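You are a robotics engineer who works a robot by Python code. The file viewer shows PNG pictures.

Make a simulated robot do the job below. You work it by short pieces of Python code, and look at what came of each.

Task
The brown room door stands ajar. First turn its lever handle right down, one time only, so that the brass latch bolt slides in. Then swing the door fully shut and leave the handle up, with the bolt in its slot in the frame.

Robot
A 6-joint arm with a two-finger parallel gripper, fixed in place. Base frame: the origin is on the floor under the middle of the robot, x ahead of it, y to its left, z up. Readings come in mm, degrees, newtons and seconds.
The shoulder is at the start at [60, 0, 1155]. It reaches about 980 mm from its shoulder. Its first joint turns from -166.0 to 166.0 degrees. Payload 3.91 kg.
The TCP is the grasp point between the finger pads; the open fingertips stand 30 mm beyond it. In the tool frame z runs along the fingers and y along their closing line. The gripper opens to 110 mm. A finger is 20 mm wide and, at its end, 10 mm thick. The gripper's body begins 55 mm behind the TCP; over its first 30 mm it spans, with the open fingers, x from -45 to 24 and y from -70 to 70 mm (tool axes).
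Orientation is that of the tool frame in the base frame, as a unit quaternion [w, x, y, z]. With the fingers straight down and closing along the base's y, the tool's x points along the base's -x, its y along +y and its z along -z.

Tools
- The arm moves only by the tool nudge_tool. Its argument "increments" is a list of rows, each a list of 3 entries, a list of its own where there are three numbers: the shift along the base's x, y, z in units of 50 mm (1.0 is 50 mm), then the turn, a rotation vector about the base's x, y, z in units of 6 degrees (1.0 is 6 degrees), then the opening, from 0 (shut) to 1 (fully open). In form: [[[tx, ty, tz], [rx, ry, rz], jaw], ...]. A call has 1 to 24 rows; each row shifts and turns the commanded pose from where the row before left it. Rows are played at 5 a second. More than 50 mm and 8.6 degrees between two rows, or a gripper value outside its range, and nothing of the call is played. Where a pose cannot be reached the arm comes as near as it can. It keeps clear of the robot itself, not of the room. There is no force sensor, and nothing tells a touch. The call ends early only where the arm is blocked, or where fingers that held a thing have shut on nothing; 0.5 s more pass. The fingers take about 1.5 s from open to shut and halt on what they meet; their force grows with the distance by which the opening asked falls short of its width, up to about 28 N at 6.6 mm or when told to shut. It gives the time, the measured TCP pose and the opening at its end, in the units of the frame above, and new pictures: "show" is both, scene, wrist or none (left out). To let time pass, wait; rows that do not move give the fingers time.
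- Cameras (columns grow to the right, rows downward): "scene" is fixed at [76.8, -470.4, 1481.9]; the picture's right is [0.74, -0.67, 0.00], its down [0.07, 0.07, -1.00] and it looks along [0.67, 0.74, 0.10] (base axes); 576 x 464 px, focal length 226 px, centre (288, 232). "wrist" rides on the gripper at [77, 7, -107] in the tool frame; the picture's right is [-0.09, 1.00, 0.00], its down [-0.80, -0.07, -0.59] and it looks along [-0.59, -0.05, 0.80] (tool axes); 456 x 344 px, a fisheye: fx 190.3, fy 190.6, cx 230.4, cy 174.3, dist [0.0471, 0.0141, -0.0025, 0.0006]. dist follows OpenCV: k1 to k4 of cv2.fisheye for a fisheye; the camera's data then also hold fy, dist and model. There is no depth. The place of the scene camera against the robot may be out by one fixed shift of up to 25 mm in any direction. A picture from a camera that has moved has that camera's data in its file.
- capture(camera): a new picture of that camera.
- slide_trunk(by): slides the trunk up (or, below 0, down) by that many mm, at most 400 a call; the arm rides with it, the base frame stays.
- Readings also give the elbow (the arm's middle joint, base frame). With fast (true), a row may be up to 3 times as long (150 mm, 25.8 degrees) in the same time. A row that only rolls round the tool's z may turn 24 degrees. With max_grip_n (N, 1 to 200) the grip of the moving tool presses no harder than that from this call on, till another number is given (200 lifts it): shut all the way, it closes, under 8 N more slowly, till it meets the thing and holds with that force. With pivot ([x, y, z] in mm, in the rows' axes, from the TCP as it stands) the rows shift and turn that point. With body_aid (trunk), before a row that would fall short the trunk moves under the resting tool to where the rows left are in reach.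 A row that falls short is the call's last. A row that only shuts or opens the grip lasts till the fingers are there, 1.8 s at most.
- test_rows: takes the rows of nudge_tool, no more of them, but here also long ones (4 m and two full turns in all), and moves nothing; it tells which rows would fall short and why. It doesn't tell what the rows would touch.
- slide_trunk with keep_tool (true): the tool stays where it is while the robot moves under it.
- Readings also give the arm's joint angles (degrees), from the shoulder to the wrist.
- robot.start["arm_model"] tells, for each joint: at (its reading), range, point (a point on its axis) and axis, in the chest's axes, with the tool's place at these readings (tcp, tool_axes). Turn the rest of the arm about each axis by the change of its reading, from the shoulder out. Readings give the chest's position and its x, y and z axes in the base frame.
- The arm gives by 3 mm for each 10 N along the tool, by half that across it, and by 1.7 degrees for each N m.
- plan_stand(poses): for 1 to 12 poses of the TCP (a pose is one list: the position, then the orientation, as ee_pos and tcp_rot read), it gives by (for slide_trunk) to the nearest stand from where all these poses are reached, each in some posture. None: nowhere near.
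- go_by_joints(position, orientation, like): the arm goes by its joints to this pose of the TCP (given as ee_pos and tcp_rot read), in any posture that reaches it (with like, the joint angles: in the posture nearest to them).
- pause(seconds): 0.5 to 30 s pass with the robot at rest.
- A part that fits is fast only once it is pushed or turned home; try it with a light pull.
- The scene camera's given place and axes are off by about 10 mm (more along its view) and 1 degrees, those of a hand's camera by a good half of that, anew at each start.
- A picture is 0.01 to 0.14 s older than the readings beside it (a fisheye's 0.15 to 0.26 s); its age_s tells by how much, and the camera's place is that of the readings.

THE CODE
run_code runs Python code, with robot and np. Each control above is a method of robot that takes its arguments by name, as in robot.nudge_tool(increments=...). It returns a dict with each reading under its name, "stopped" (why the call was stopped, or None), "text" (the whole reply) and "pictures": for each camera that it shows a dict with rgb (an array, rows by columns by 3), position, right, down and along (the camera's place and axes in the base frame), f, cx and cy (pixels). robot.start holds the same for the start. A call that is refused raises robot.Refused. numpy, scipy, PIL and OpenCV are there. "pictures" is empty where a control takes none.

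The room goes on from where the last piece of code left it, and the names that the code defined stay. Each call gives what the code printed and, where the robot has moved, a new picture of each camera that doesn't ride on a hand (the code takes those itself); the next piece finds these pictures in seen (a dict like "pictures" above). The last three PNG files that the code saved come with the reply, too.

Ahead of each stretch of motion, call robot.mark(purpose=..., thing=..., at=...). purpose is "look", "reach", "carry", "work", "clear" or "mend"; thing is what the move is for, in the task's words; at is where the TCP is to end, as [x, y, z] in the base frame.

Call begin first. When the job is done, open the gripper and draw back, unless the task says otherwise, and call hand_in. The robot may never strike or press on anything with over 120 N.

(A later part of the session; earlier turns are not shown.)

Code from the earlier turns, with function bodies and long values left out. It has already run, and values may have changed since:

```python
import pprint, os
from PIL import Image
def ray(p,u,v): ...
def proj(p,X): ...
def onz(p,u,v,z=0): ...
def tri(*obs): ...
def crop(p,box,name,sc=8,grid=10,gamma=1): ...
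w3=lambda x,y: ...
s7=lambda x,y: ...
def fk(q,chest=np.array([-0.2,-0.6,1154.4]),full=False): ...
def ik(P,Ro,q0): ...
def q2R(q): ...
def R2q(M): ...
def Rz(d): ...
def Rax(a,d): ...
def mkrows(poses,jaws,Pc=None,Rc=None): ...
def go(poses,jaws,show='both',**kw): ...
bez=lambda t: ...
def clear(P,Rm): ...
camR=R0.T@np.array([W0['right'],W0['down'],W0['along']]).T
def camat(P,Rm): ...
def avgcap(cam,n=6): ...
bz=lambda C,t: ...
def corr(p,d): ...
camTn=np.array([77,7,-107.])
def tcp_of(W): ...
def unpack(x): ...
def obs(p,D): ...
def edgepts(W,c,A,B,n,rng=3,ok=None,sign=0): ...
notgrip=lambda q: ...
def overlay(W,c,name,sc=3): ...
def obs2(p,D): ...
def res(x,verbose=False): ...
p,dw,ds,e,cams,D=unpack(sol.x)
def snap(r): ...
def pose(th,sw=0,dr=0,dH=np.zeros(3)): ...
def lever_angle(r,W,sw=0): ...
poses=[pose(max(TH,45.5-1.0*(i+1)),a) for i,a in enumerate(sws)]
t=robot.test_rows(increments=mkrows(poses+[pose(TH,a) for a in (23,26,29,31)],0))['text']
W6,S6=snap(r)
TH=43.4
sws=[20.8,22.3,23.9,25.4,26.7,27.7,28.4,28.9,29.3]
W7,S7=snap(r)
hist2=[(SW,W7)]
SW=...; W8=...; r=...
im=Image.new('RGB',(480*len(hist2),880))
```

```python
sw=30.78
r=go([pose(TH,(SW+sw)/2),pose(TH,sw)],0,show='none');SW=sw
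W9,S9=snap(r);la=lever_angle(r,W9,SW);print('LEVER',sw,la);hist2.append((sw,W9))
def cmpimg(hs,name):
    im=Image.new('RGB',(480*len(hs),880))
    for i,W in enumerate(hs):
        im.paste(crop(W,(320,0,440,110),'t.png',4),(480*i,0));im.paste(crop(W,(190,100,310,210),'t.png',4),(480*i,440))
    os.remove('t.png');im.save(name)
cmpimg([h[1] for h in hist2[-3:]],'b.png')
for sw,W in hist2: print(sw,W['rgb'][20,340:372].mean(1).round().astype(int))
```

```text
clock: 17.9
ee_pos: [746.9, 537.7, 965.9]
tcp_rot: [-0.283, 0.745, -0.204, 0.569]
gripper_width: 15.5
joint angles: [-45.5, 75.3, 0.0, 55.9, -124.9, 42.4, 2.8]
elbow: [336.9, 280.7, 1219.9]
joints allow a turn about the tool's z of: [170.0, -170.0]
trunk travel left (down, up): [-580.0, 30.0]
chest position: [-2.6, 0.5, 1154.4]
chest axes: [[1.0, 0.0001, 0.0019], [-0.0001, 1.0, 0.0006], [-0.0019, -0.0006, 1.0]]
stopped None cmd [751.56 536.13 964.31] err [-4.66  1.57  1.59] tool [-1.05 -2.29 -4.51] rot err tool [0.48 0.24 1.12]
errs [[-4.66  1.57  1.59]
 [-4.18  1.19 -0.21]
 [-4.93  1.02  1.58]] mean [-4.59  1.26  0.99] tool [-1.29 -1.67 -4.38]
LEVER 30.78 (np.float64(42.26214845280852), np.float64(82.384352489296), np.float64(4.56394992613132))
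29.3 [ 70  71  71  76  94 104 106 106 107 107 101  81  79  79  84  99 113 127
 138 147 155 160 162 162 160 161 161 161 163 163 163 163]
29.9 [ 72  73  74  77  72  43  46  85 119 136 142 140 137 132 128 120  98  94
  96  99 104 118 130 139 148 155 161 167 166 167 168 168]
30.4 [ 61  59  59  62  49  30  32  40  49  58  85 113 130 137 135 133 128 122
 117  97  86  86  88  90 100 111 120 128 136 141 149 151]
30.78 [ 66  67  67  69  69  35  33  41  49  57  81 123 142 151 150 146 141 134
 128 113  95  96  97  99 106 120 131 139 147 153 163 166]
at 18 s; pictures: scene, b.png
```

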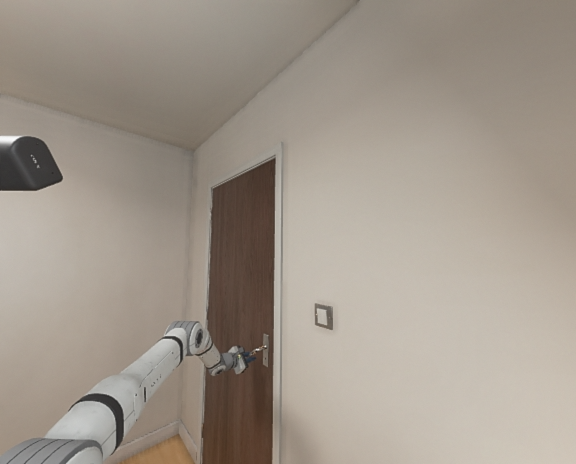

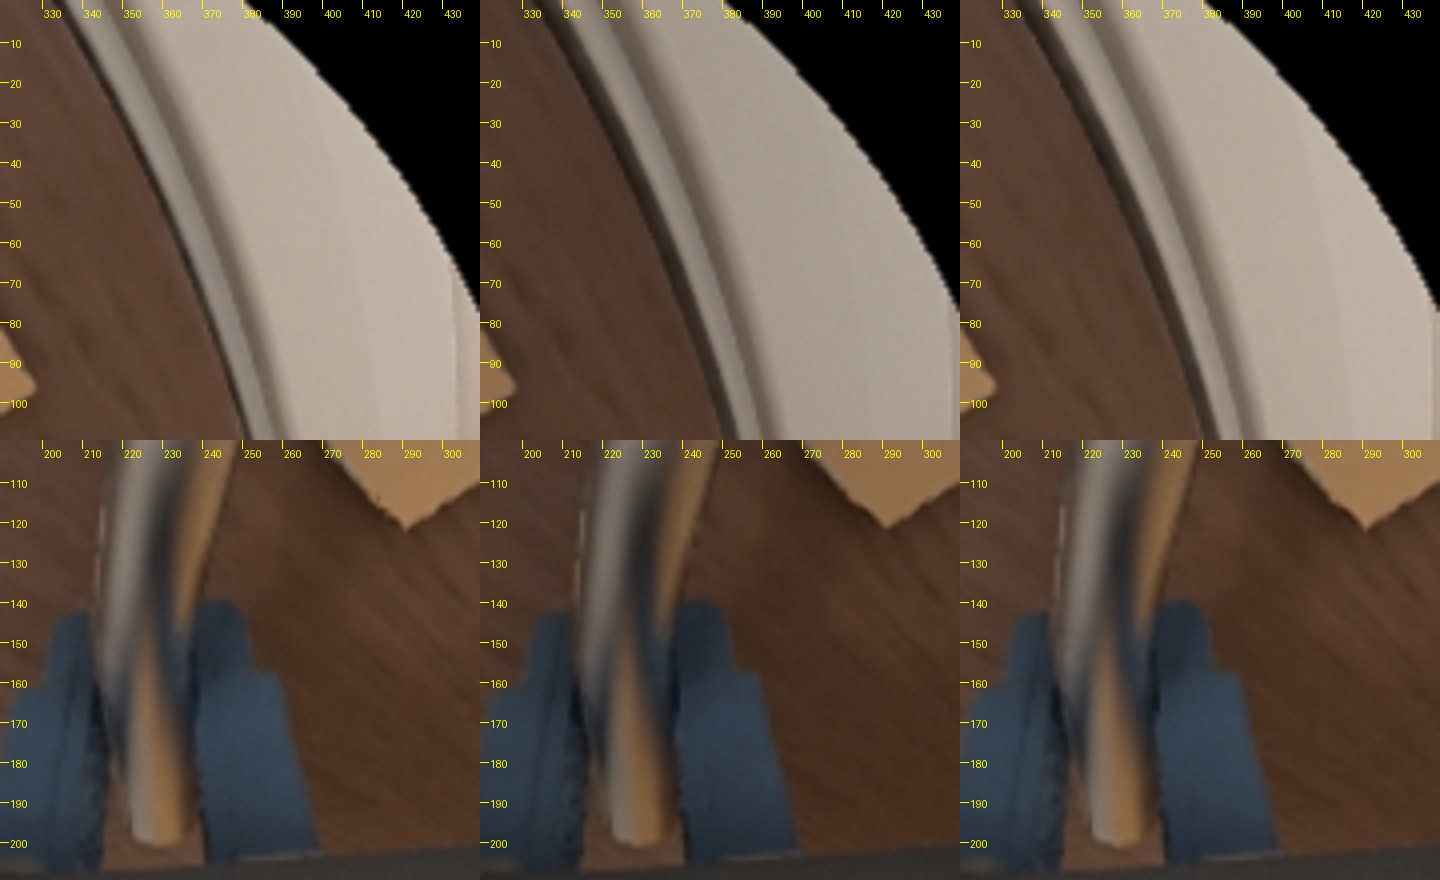

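```python
SW=30.6
poses=[pose(t,SW) for t in (41,36.5,31,25,19,13,8,3.5,.7)]
t=robot.test_rows(increments=mkrows(poses,0))['text'];print(t);assert 'every row' in t
robot.mark(purpose='work',thing='lever handle, let up so the bolt enters its slot',at=poses[-1][0].round().tolist())
r=go(poses,0,show='none');W10,S10=snap(r);print('LEVER',lever_angle(r,W10,SW))
crop(W10,(0,0,456,344),'a.png',3,20);crop(S10,(215,315,305,395),'b.png',10)
```

```text
every row is in reach
clock: 19.9
ee_pos: [746.3, 557.2, 1020.9]
tcp_rot: [-0.524, 0.604, -0.391, 0.455]
gripper_width: 15.7
joint angles: [-45.6, 72.9, 0.0, 57.1, -137.2, 46.5, 50.7]
elbow: [334.1, 280.2, 1236.5]
joints allow a turn about the tool's z of: [120.0, -220.0]
trunk travel left (down, up): [-580.0, 30.0]
chest position: [-1.1, -0.6, 1153.8]
chest axes: [[1.0, 0.0001, 0.001], [-0.0001, 1.0, 0.0004], [-0.001, -0.0004, 1.0]]
stopped None cmd [ 749.17  557.32 1020.2 ] err [-2.87 -0.12  0.7 ] tool [-0.59 -0.69 -2.81] rot err tool [-0.04 -0.15 -0.62]
errs [[-2.87 -0.12  0.7 ]
 [-2.02 -0.45 -0.68]
 [-3.34 -0.28 -1.28]] mean [-2.74 -0.28 -0.42] tool [-0.55  0.45 -2.7 ]
LEVER (np.float64(0.9911737339392339), np.float64(81.78454330464047), np.float64(2.747822309370171))
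at 20 s; pictures: scene, a.png, b.png
```

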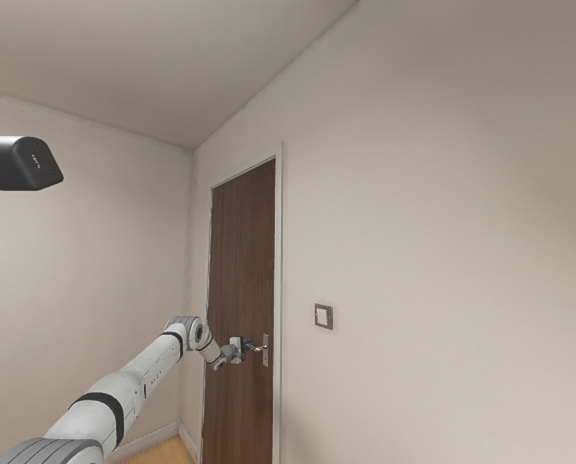

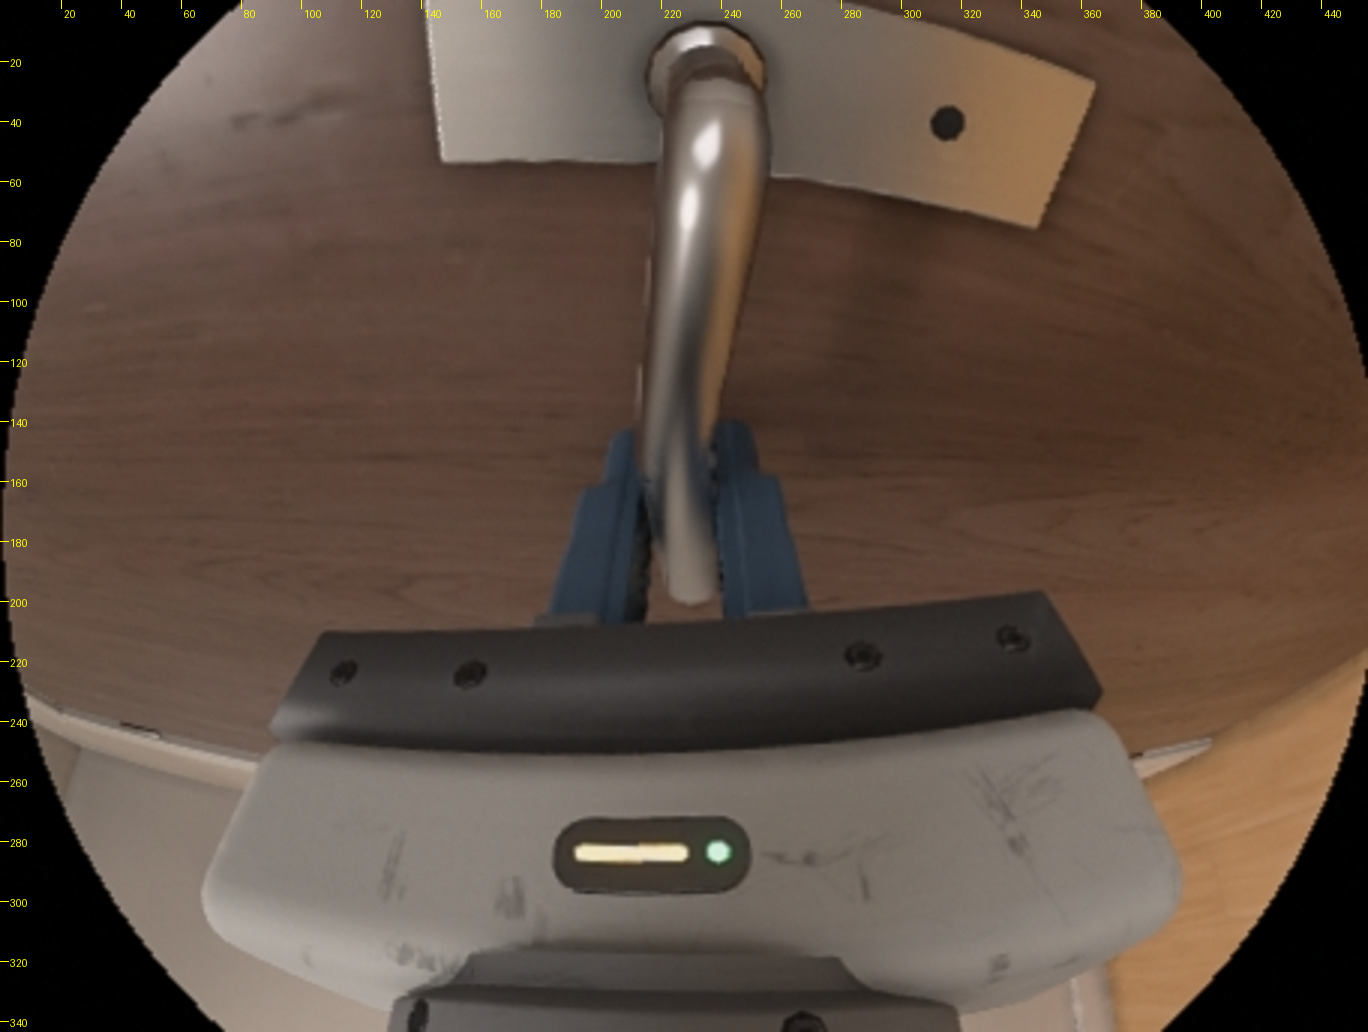

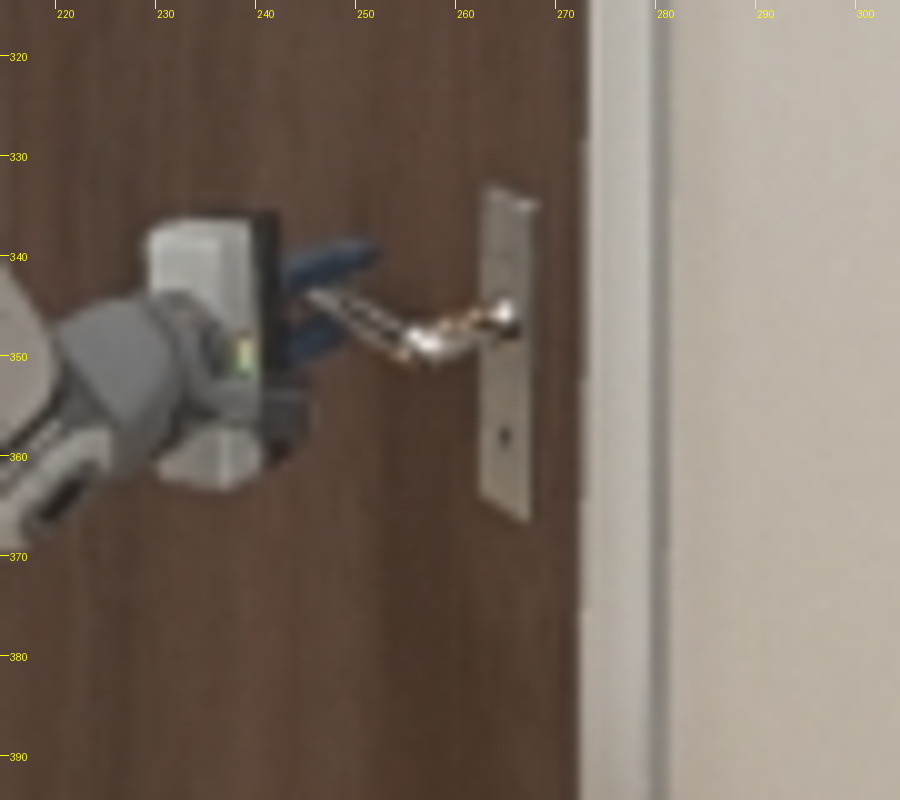

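```python
poses=[pose(.5,30.1),pose(.5,29.6)];SW=29.6
robot.mark(purpose='work',thing='brown door, light pull to check the latch',at=poses[-1][0].round().tolist())
r=go(poses,0,show='none');W11,S11=snap(r);print('LEVER',lever_angle(r,W11,SW))
crop(W11,(0,0,456,344),'a.png',3,20)
```

```text
clock: 20.6
ee_pos: [744.4, 557.3, 1020.7]
tcp_rot: [-0.521, 0.599, -0.4, 0.459]
gripper_width: 15.7
joint angles: [-46.1, 72.5, 0.0, 57.7, -135.4, 47.3, 49.8]
elbow: [331.0, 285.5, 1239.1]
joints allow a turn about the tool's z of: [120.0, -220.0]
trunk travel left (down, up): [-580.0, 30.0]
chest position: [1.1, -0.0, 1154.6]
chest axes: [[1.0, 0.0001, -0.0013], [-0.0001, 1.0, -0.0002], [0.0013, 0.0002, 1.0]]
stopped None cmd [ 738.18  558.16 1020.48] err [ 6.22 -0.86  0.22] tool [ 2.47 -0.1   5.77] rot err tool [-0.16  0.07 -0.4 ]
errs [[ 6.22 -0.86  0.22]
 [ 4.64 -1.57  0.83]
 [ 7.44 -0.73 -0.38]] mean [ 6.1  -1.05  0.22] tool [ 2.63 -0.08  5.61]
LEVER (np.float64(0.3314178210337811), np.float64(80.97894725579643), np.float64(-6.098699690963049))
at 21 s; pictures: scene, a.png
```

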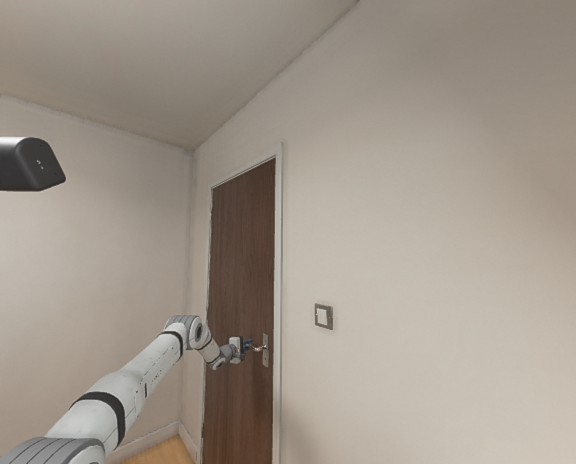

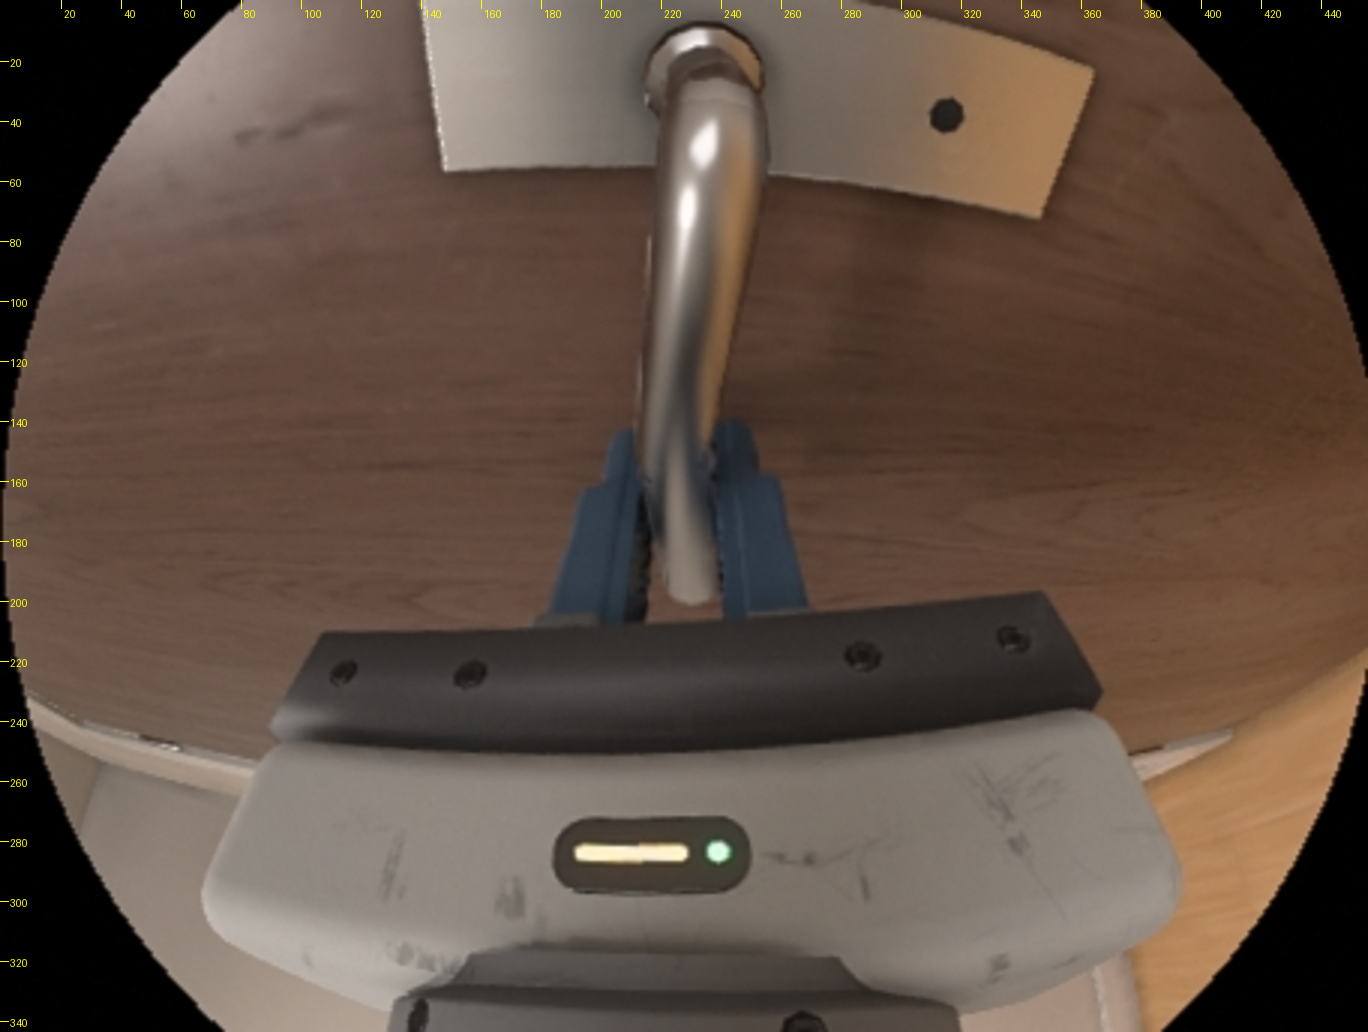

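```python
Pn,Rn=pose(.5,30.27)
Rf=Rz(-15)@Rn
Pf=np.array([590,0,1025.]);Pf[1]=410-(Rf@(camTn+camR@dw[:3]))[1]
Cc=[Pn,Pn-70*Rn[:,2],Pf+np.array([40,25,0]),Pf]
ts=[.07,.2,.37,.55,.73,.89,1]
poses=[(Pn,Rn),(Pn,Rn),(Pn,Rn)]+[(bz(Cc,t),Rz(-15*t*t)@Rn) for t in ts]
jaws=[0,0,.5]+list(np.linspace(.6,1,len(ts)))
t=robot.test_rows(increments=mkrows(poses,jaws))['text'];print(t,Pf);assert 'every row' in t
robot.mark(purpose='clear',thing='lever handle of the shut door',at=Pf.round().tolist())
r=go(poses,jaws,show='none');W12,S12=snap(r)
crop(W12,(0,0,456,344),'a.png',3,20);crop(S12,(190,130,320,400),'b.png',4);crop(W12,(170,0,320,130),'c.png',7,gamma=.7)
```

```text
every row is in reach [ 590.    488.91 1025.  ]
clock: 23.6
ee_pos: [591.7, 488.7, 1024.3]
tcp_rot: [-0.463, 0.543, -0.472, 0.518]
gripper_width: 110.2
joint angles: [-56.1, 58.8, 0.0, 90.1, -119.6, 71.1, 56.0]
elbow: [262.9, 299.4, 1330.0]
joints allow a turn about the tool's z of: [110.0, -220.0]
trunk travel left (down, up): [-580.0, 30.0]
chest position: [0.3, 0.5, 1154.8]
chest axes: [[1.0, 0.0001, 0.0], [-0.0001, 1.0, 0.0], [0.0, 0.0, 1.0]]
stopped None cmd [ 590.    488.91 1025.  ] err [ 1.7  -0.21 -0.7 ] tool [0.14 0.66 1.72] rot err tool [-0.03 -0.15  0.03]
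errs [[ 1.7  -0.21 -0.7 ]
 [ 0.96 -1.41  0.26]
 [ 1.12  0.35 -0.51]] mean [ 1.26 -0.42 -0.32] tool [0.4  0.33 1.26]
at 24 s; pictures: scene, a.png, b.png, c.png
```

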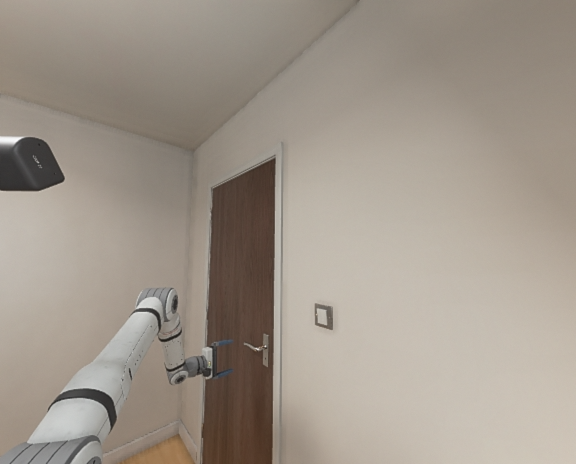

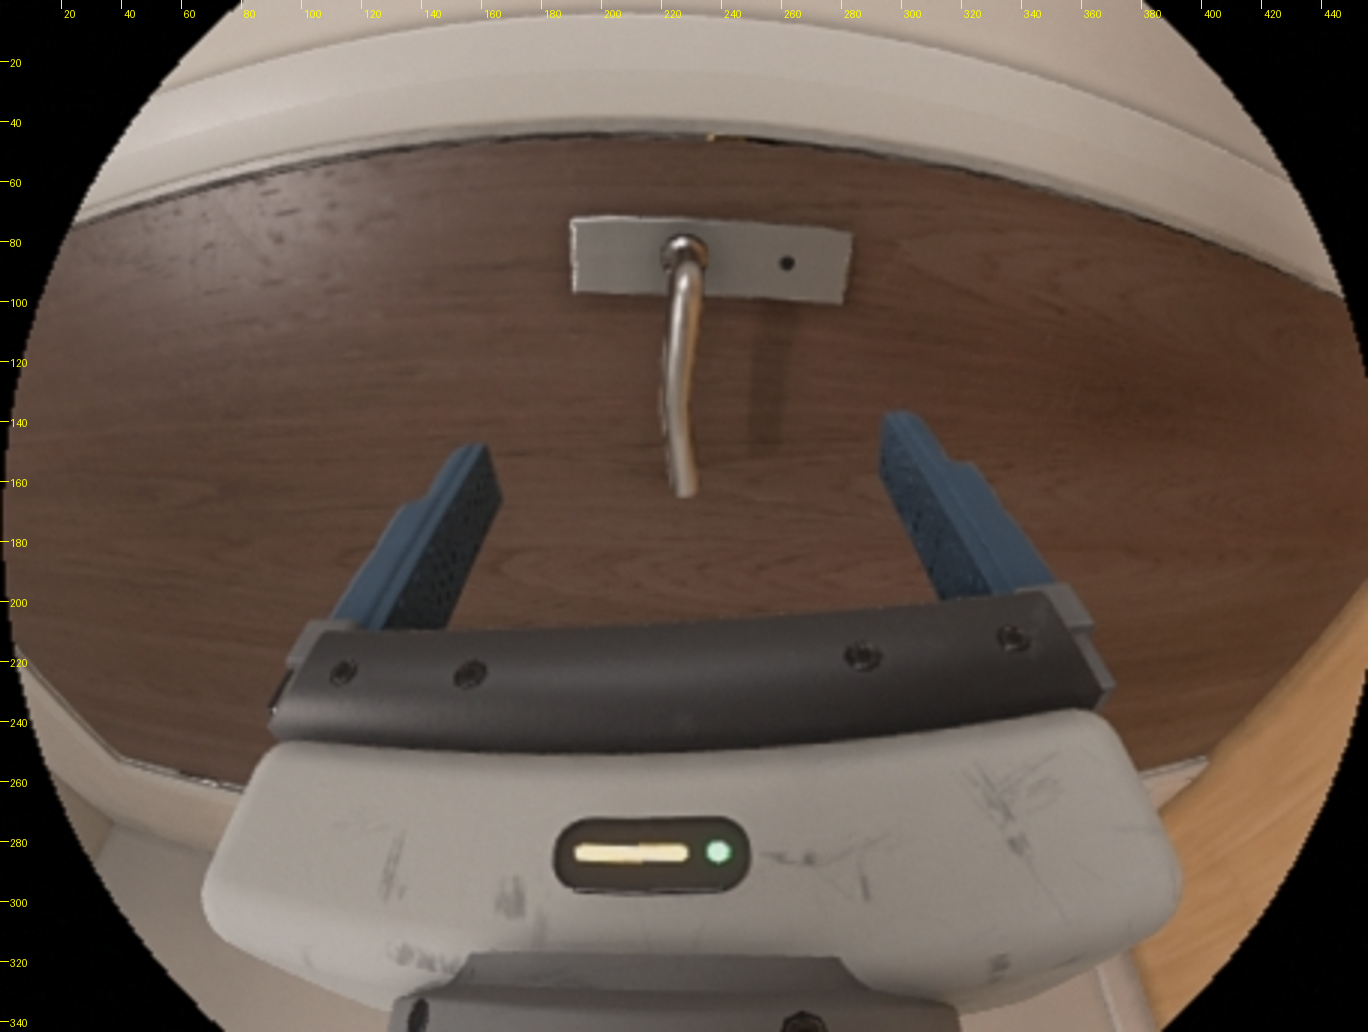

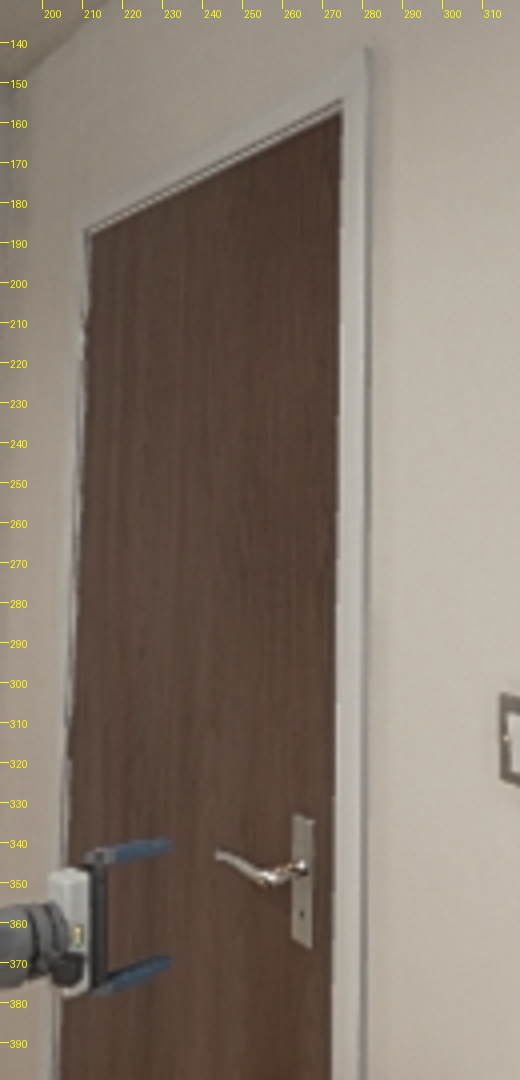

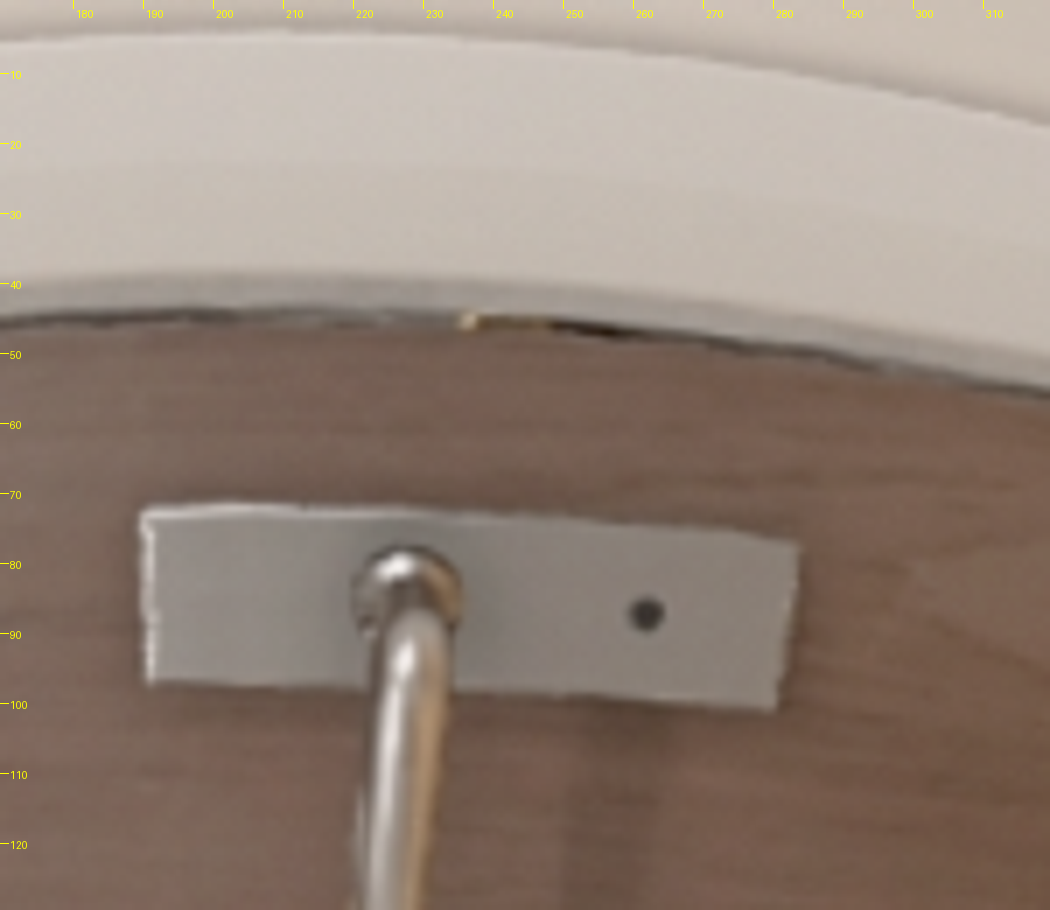

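Request:
hand_in()

```text
Handed in.
```

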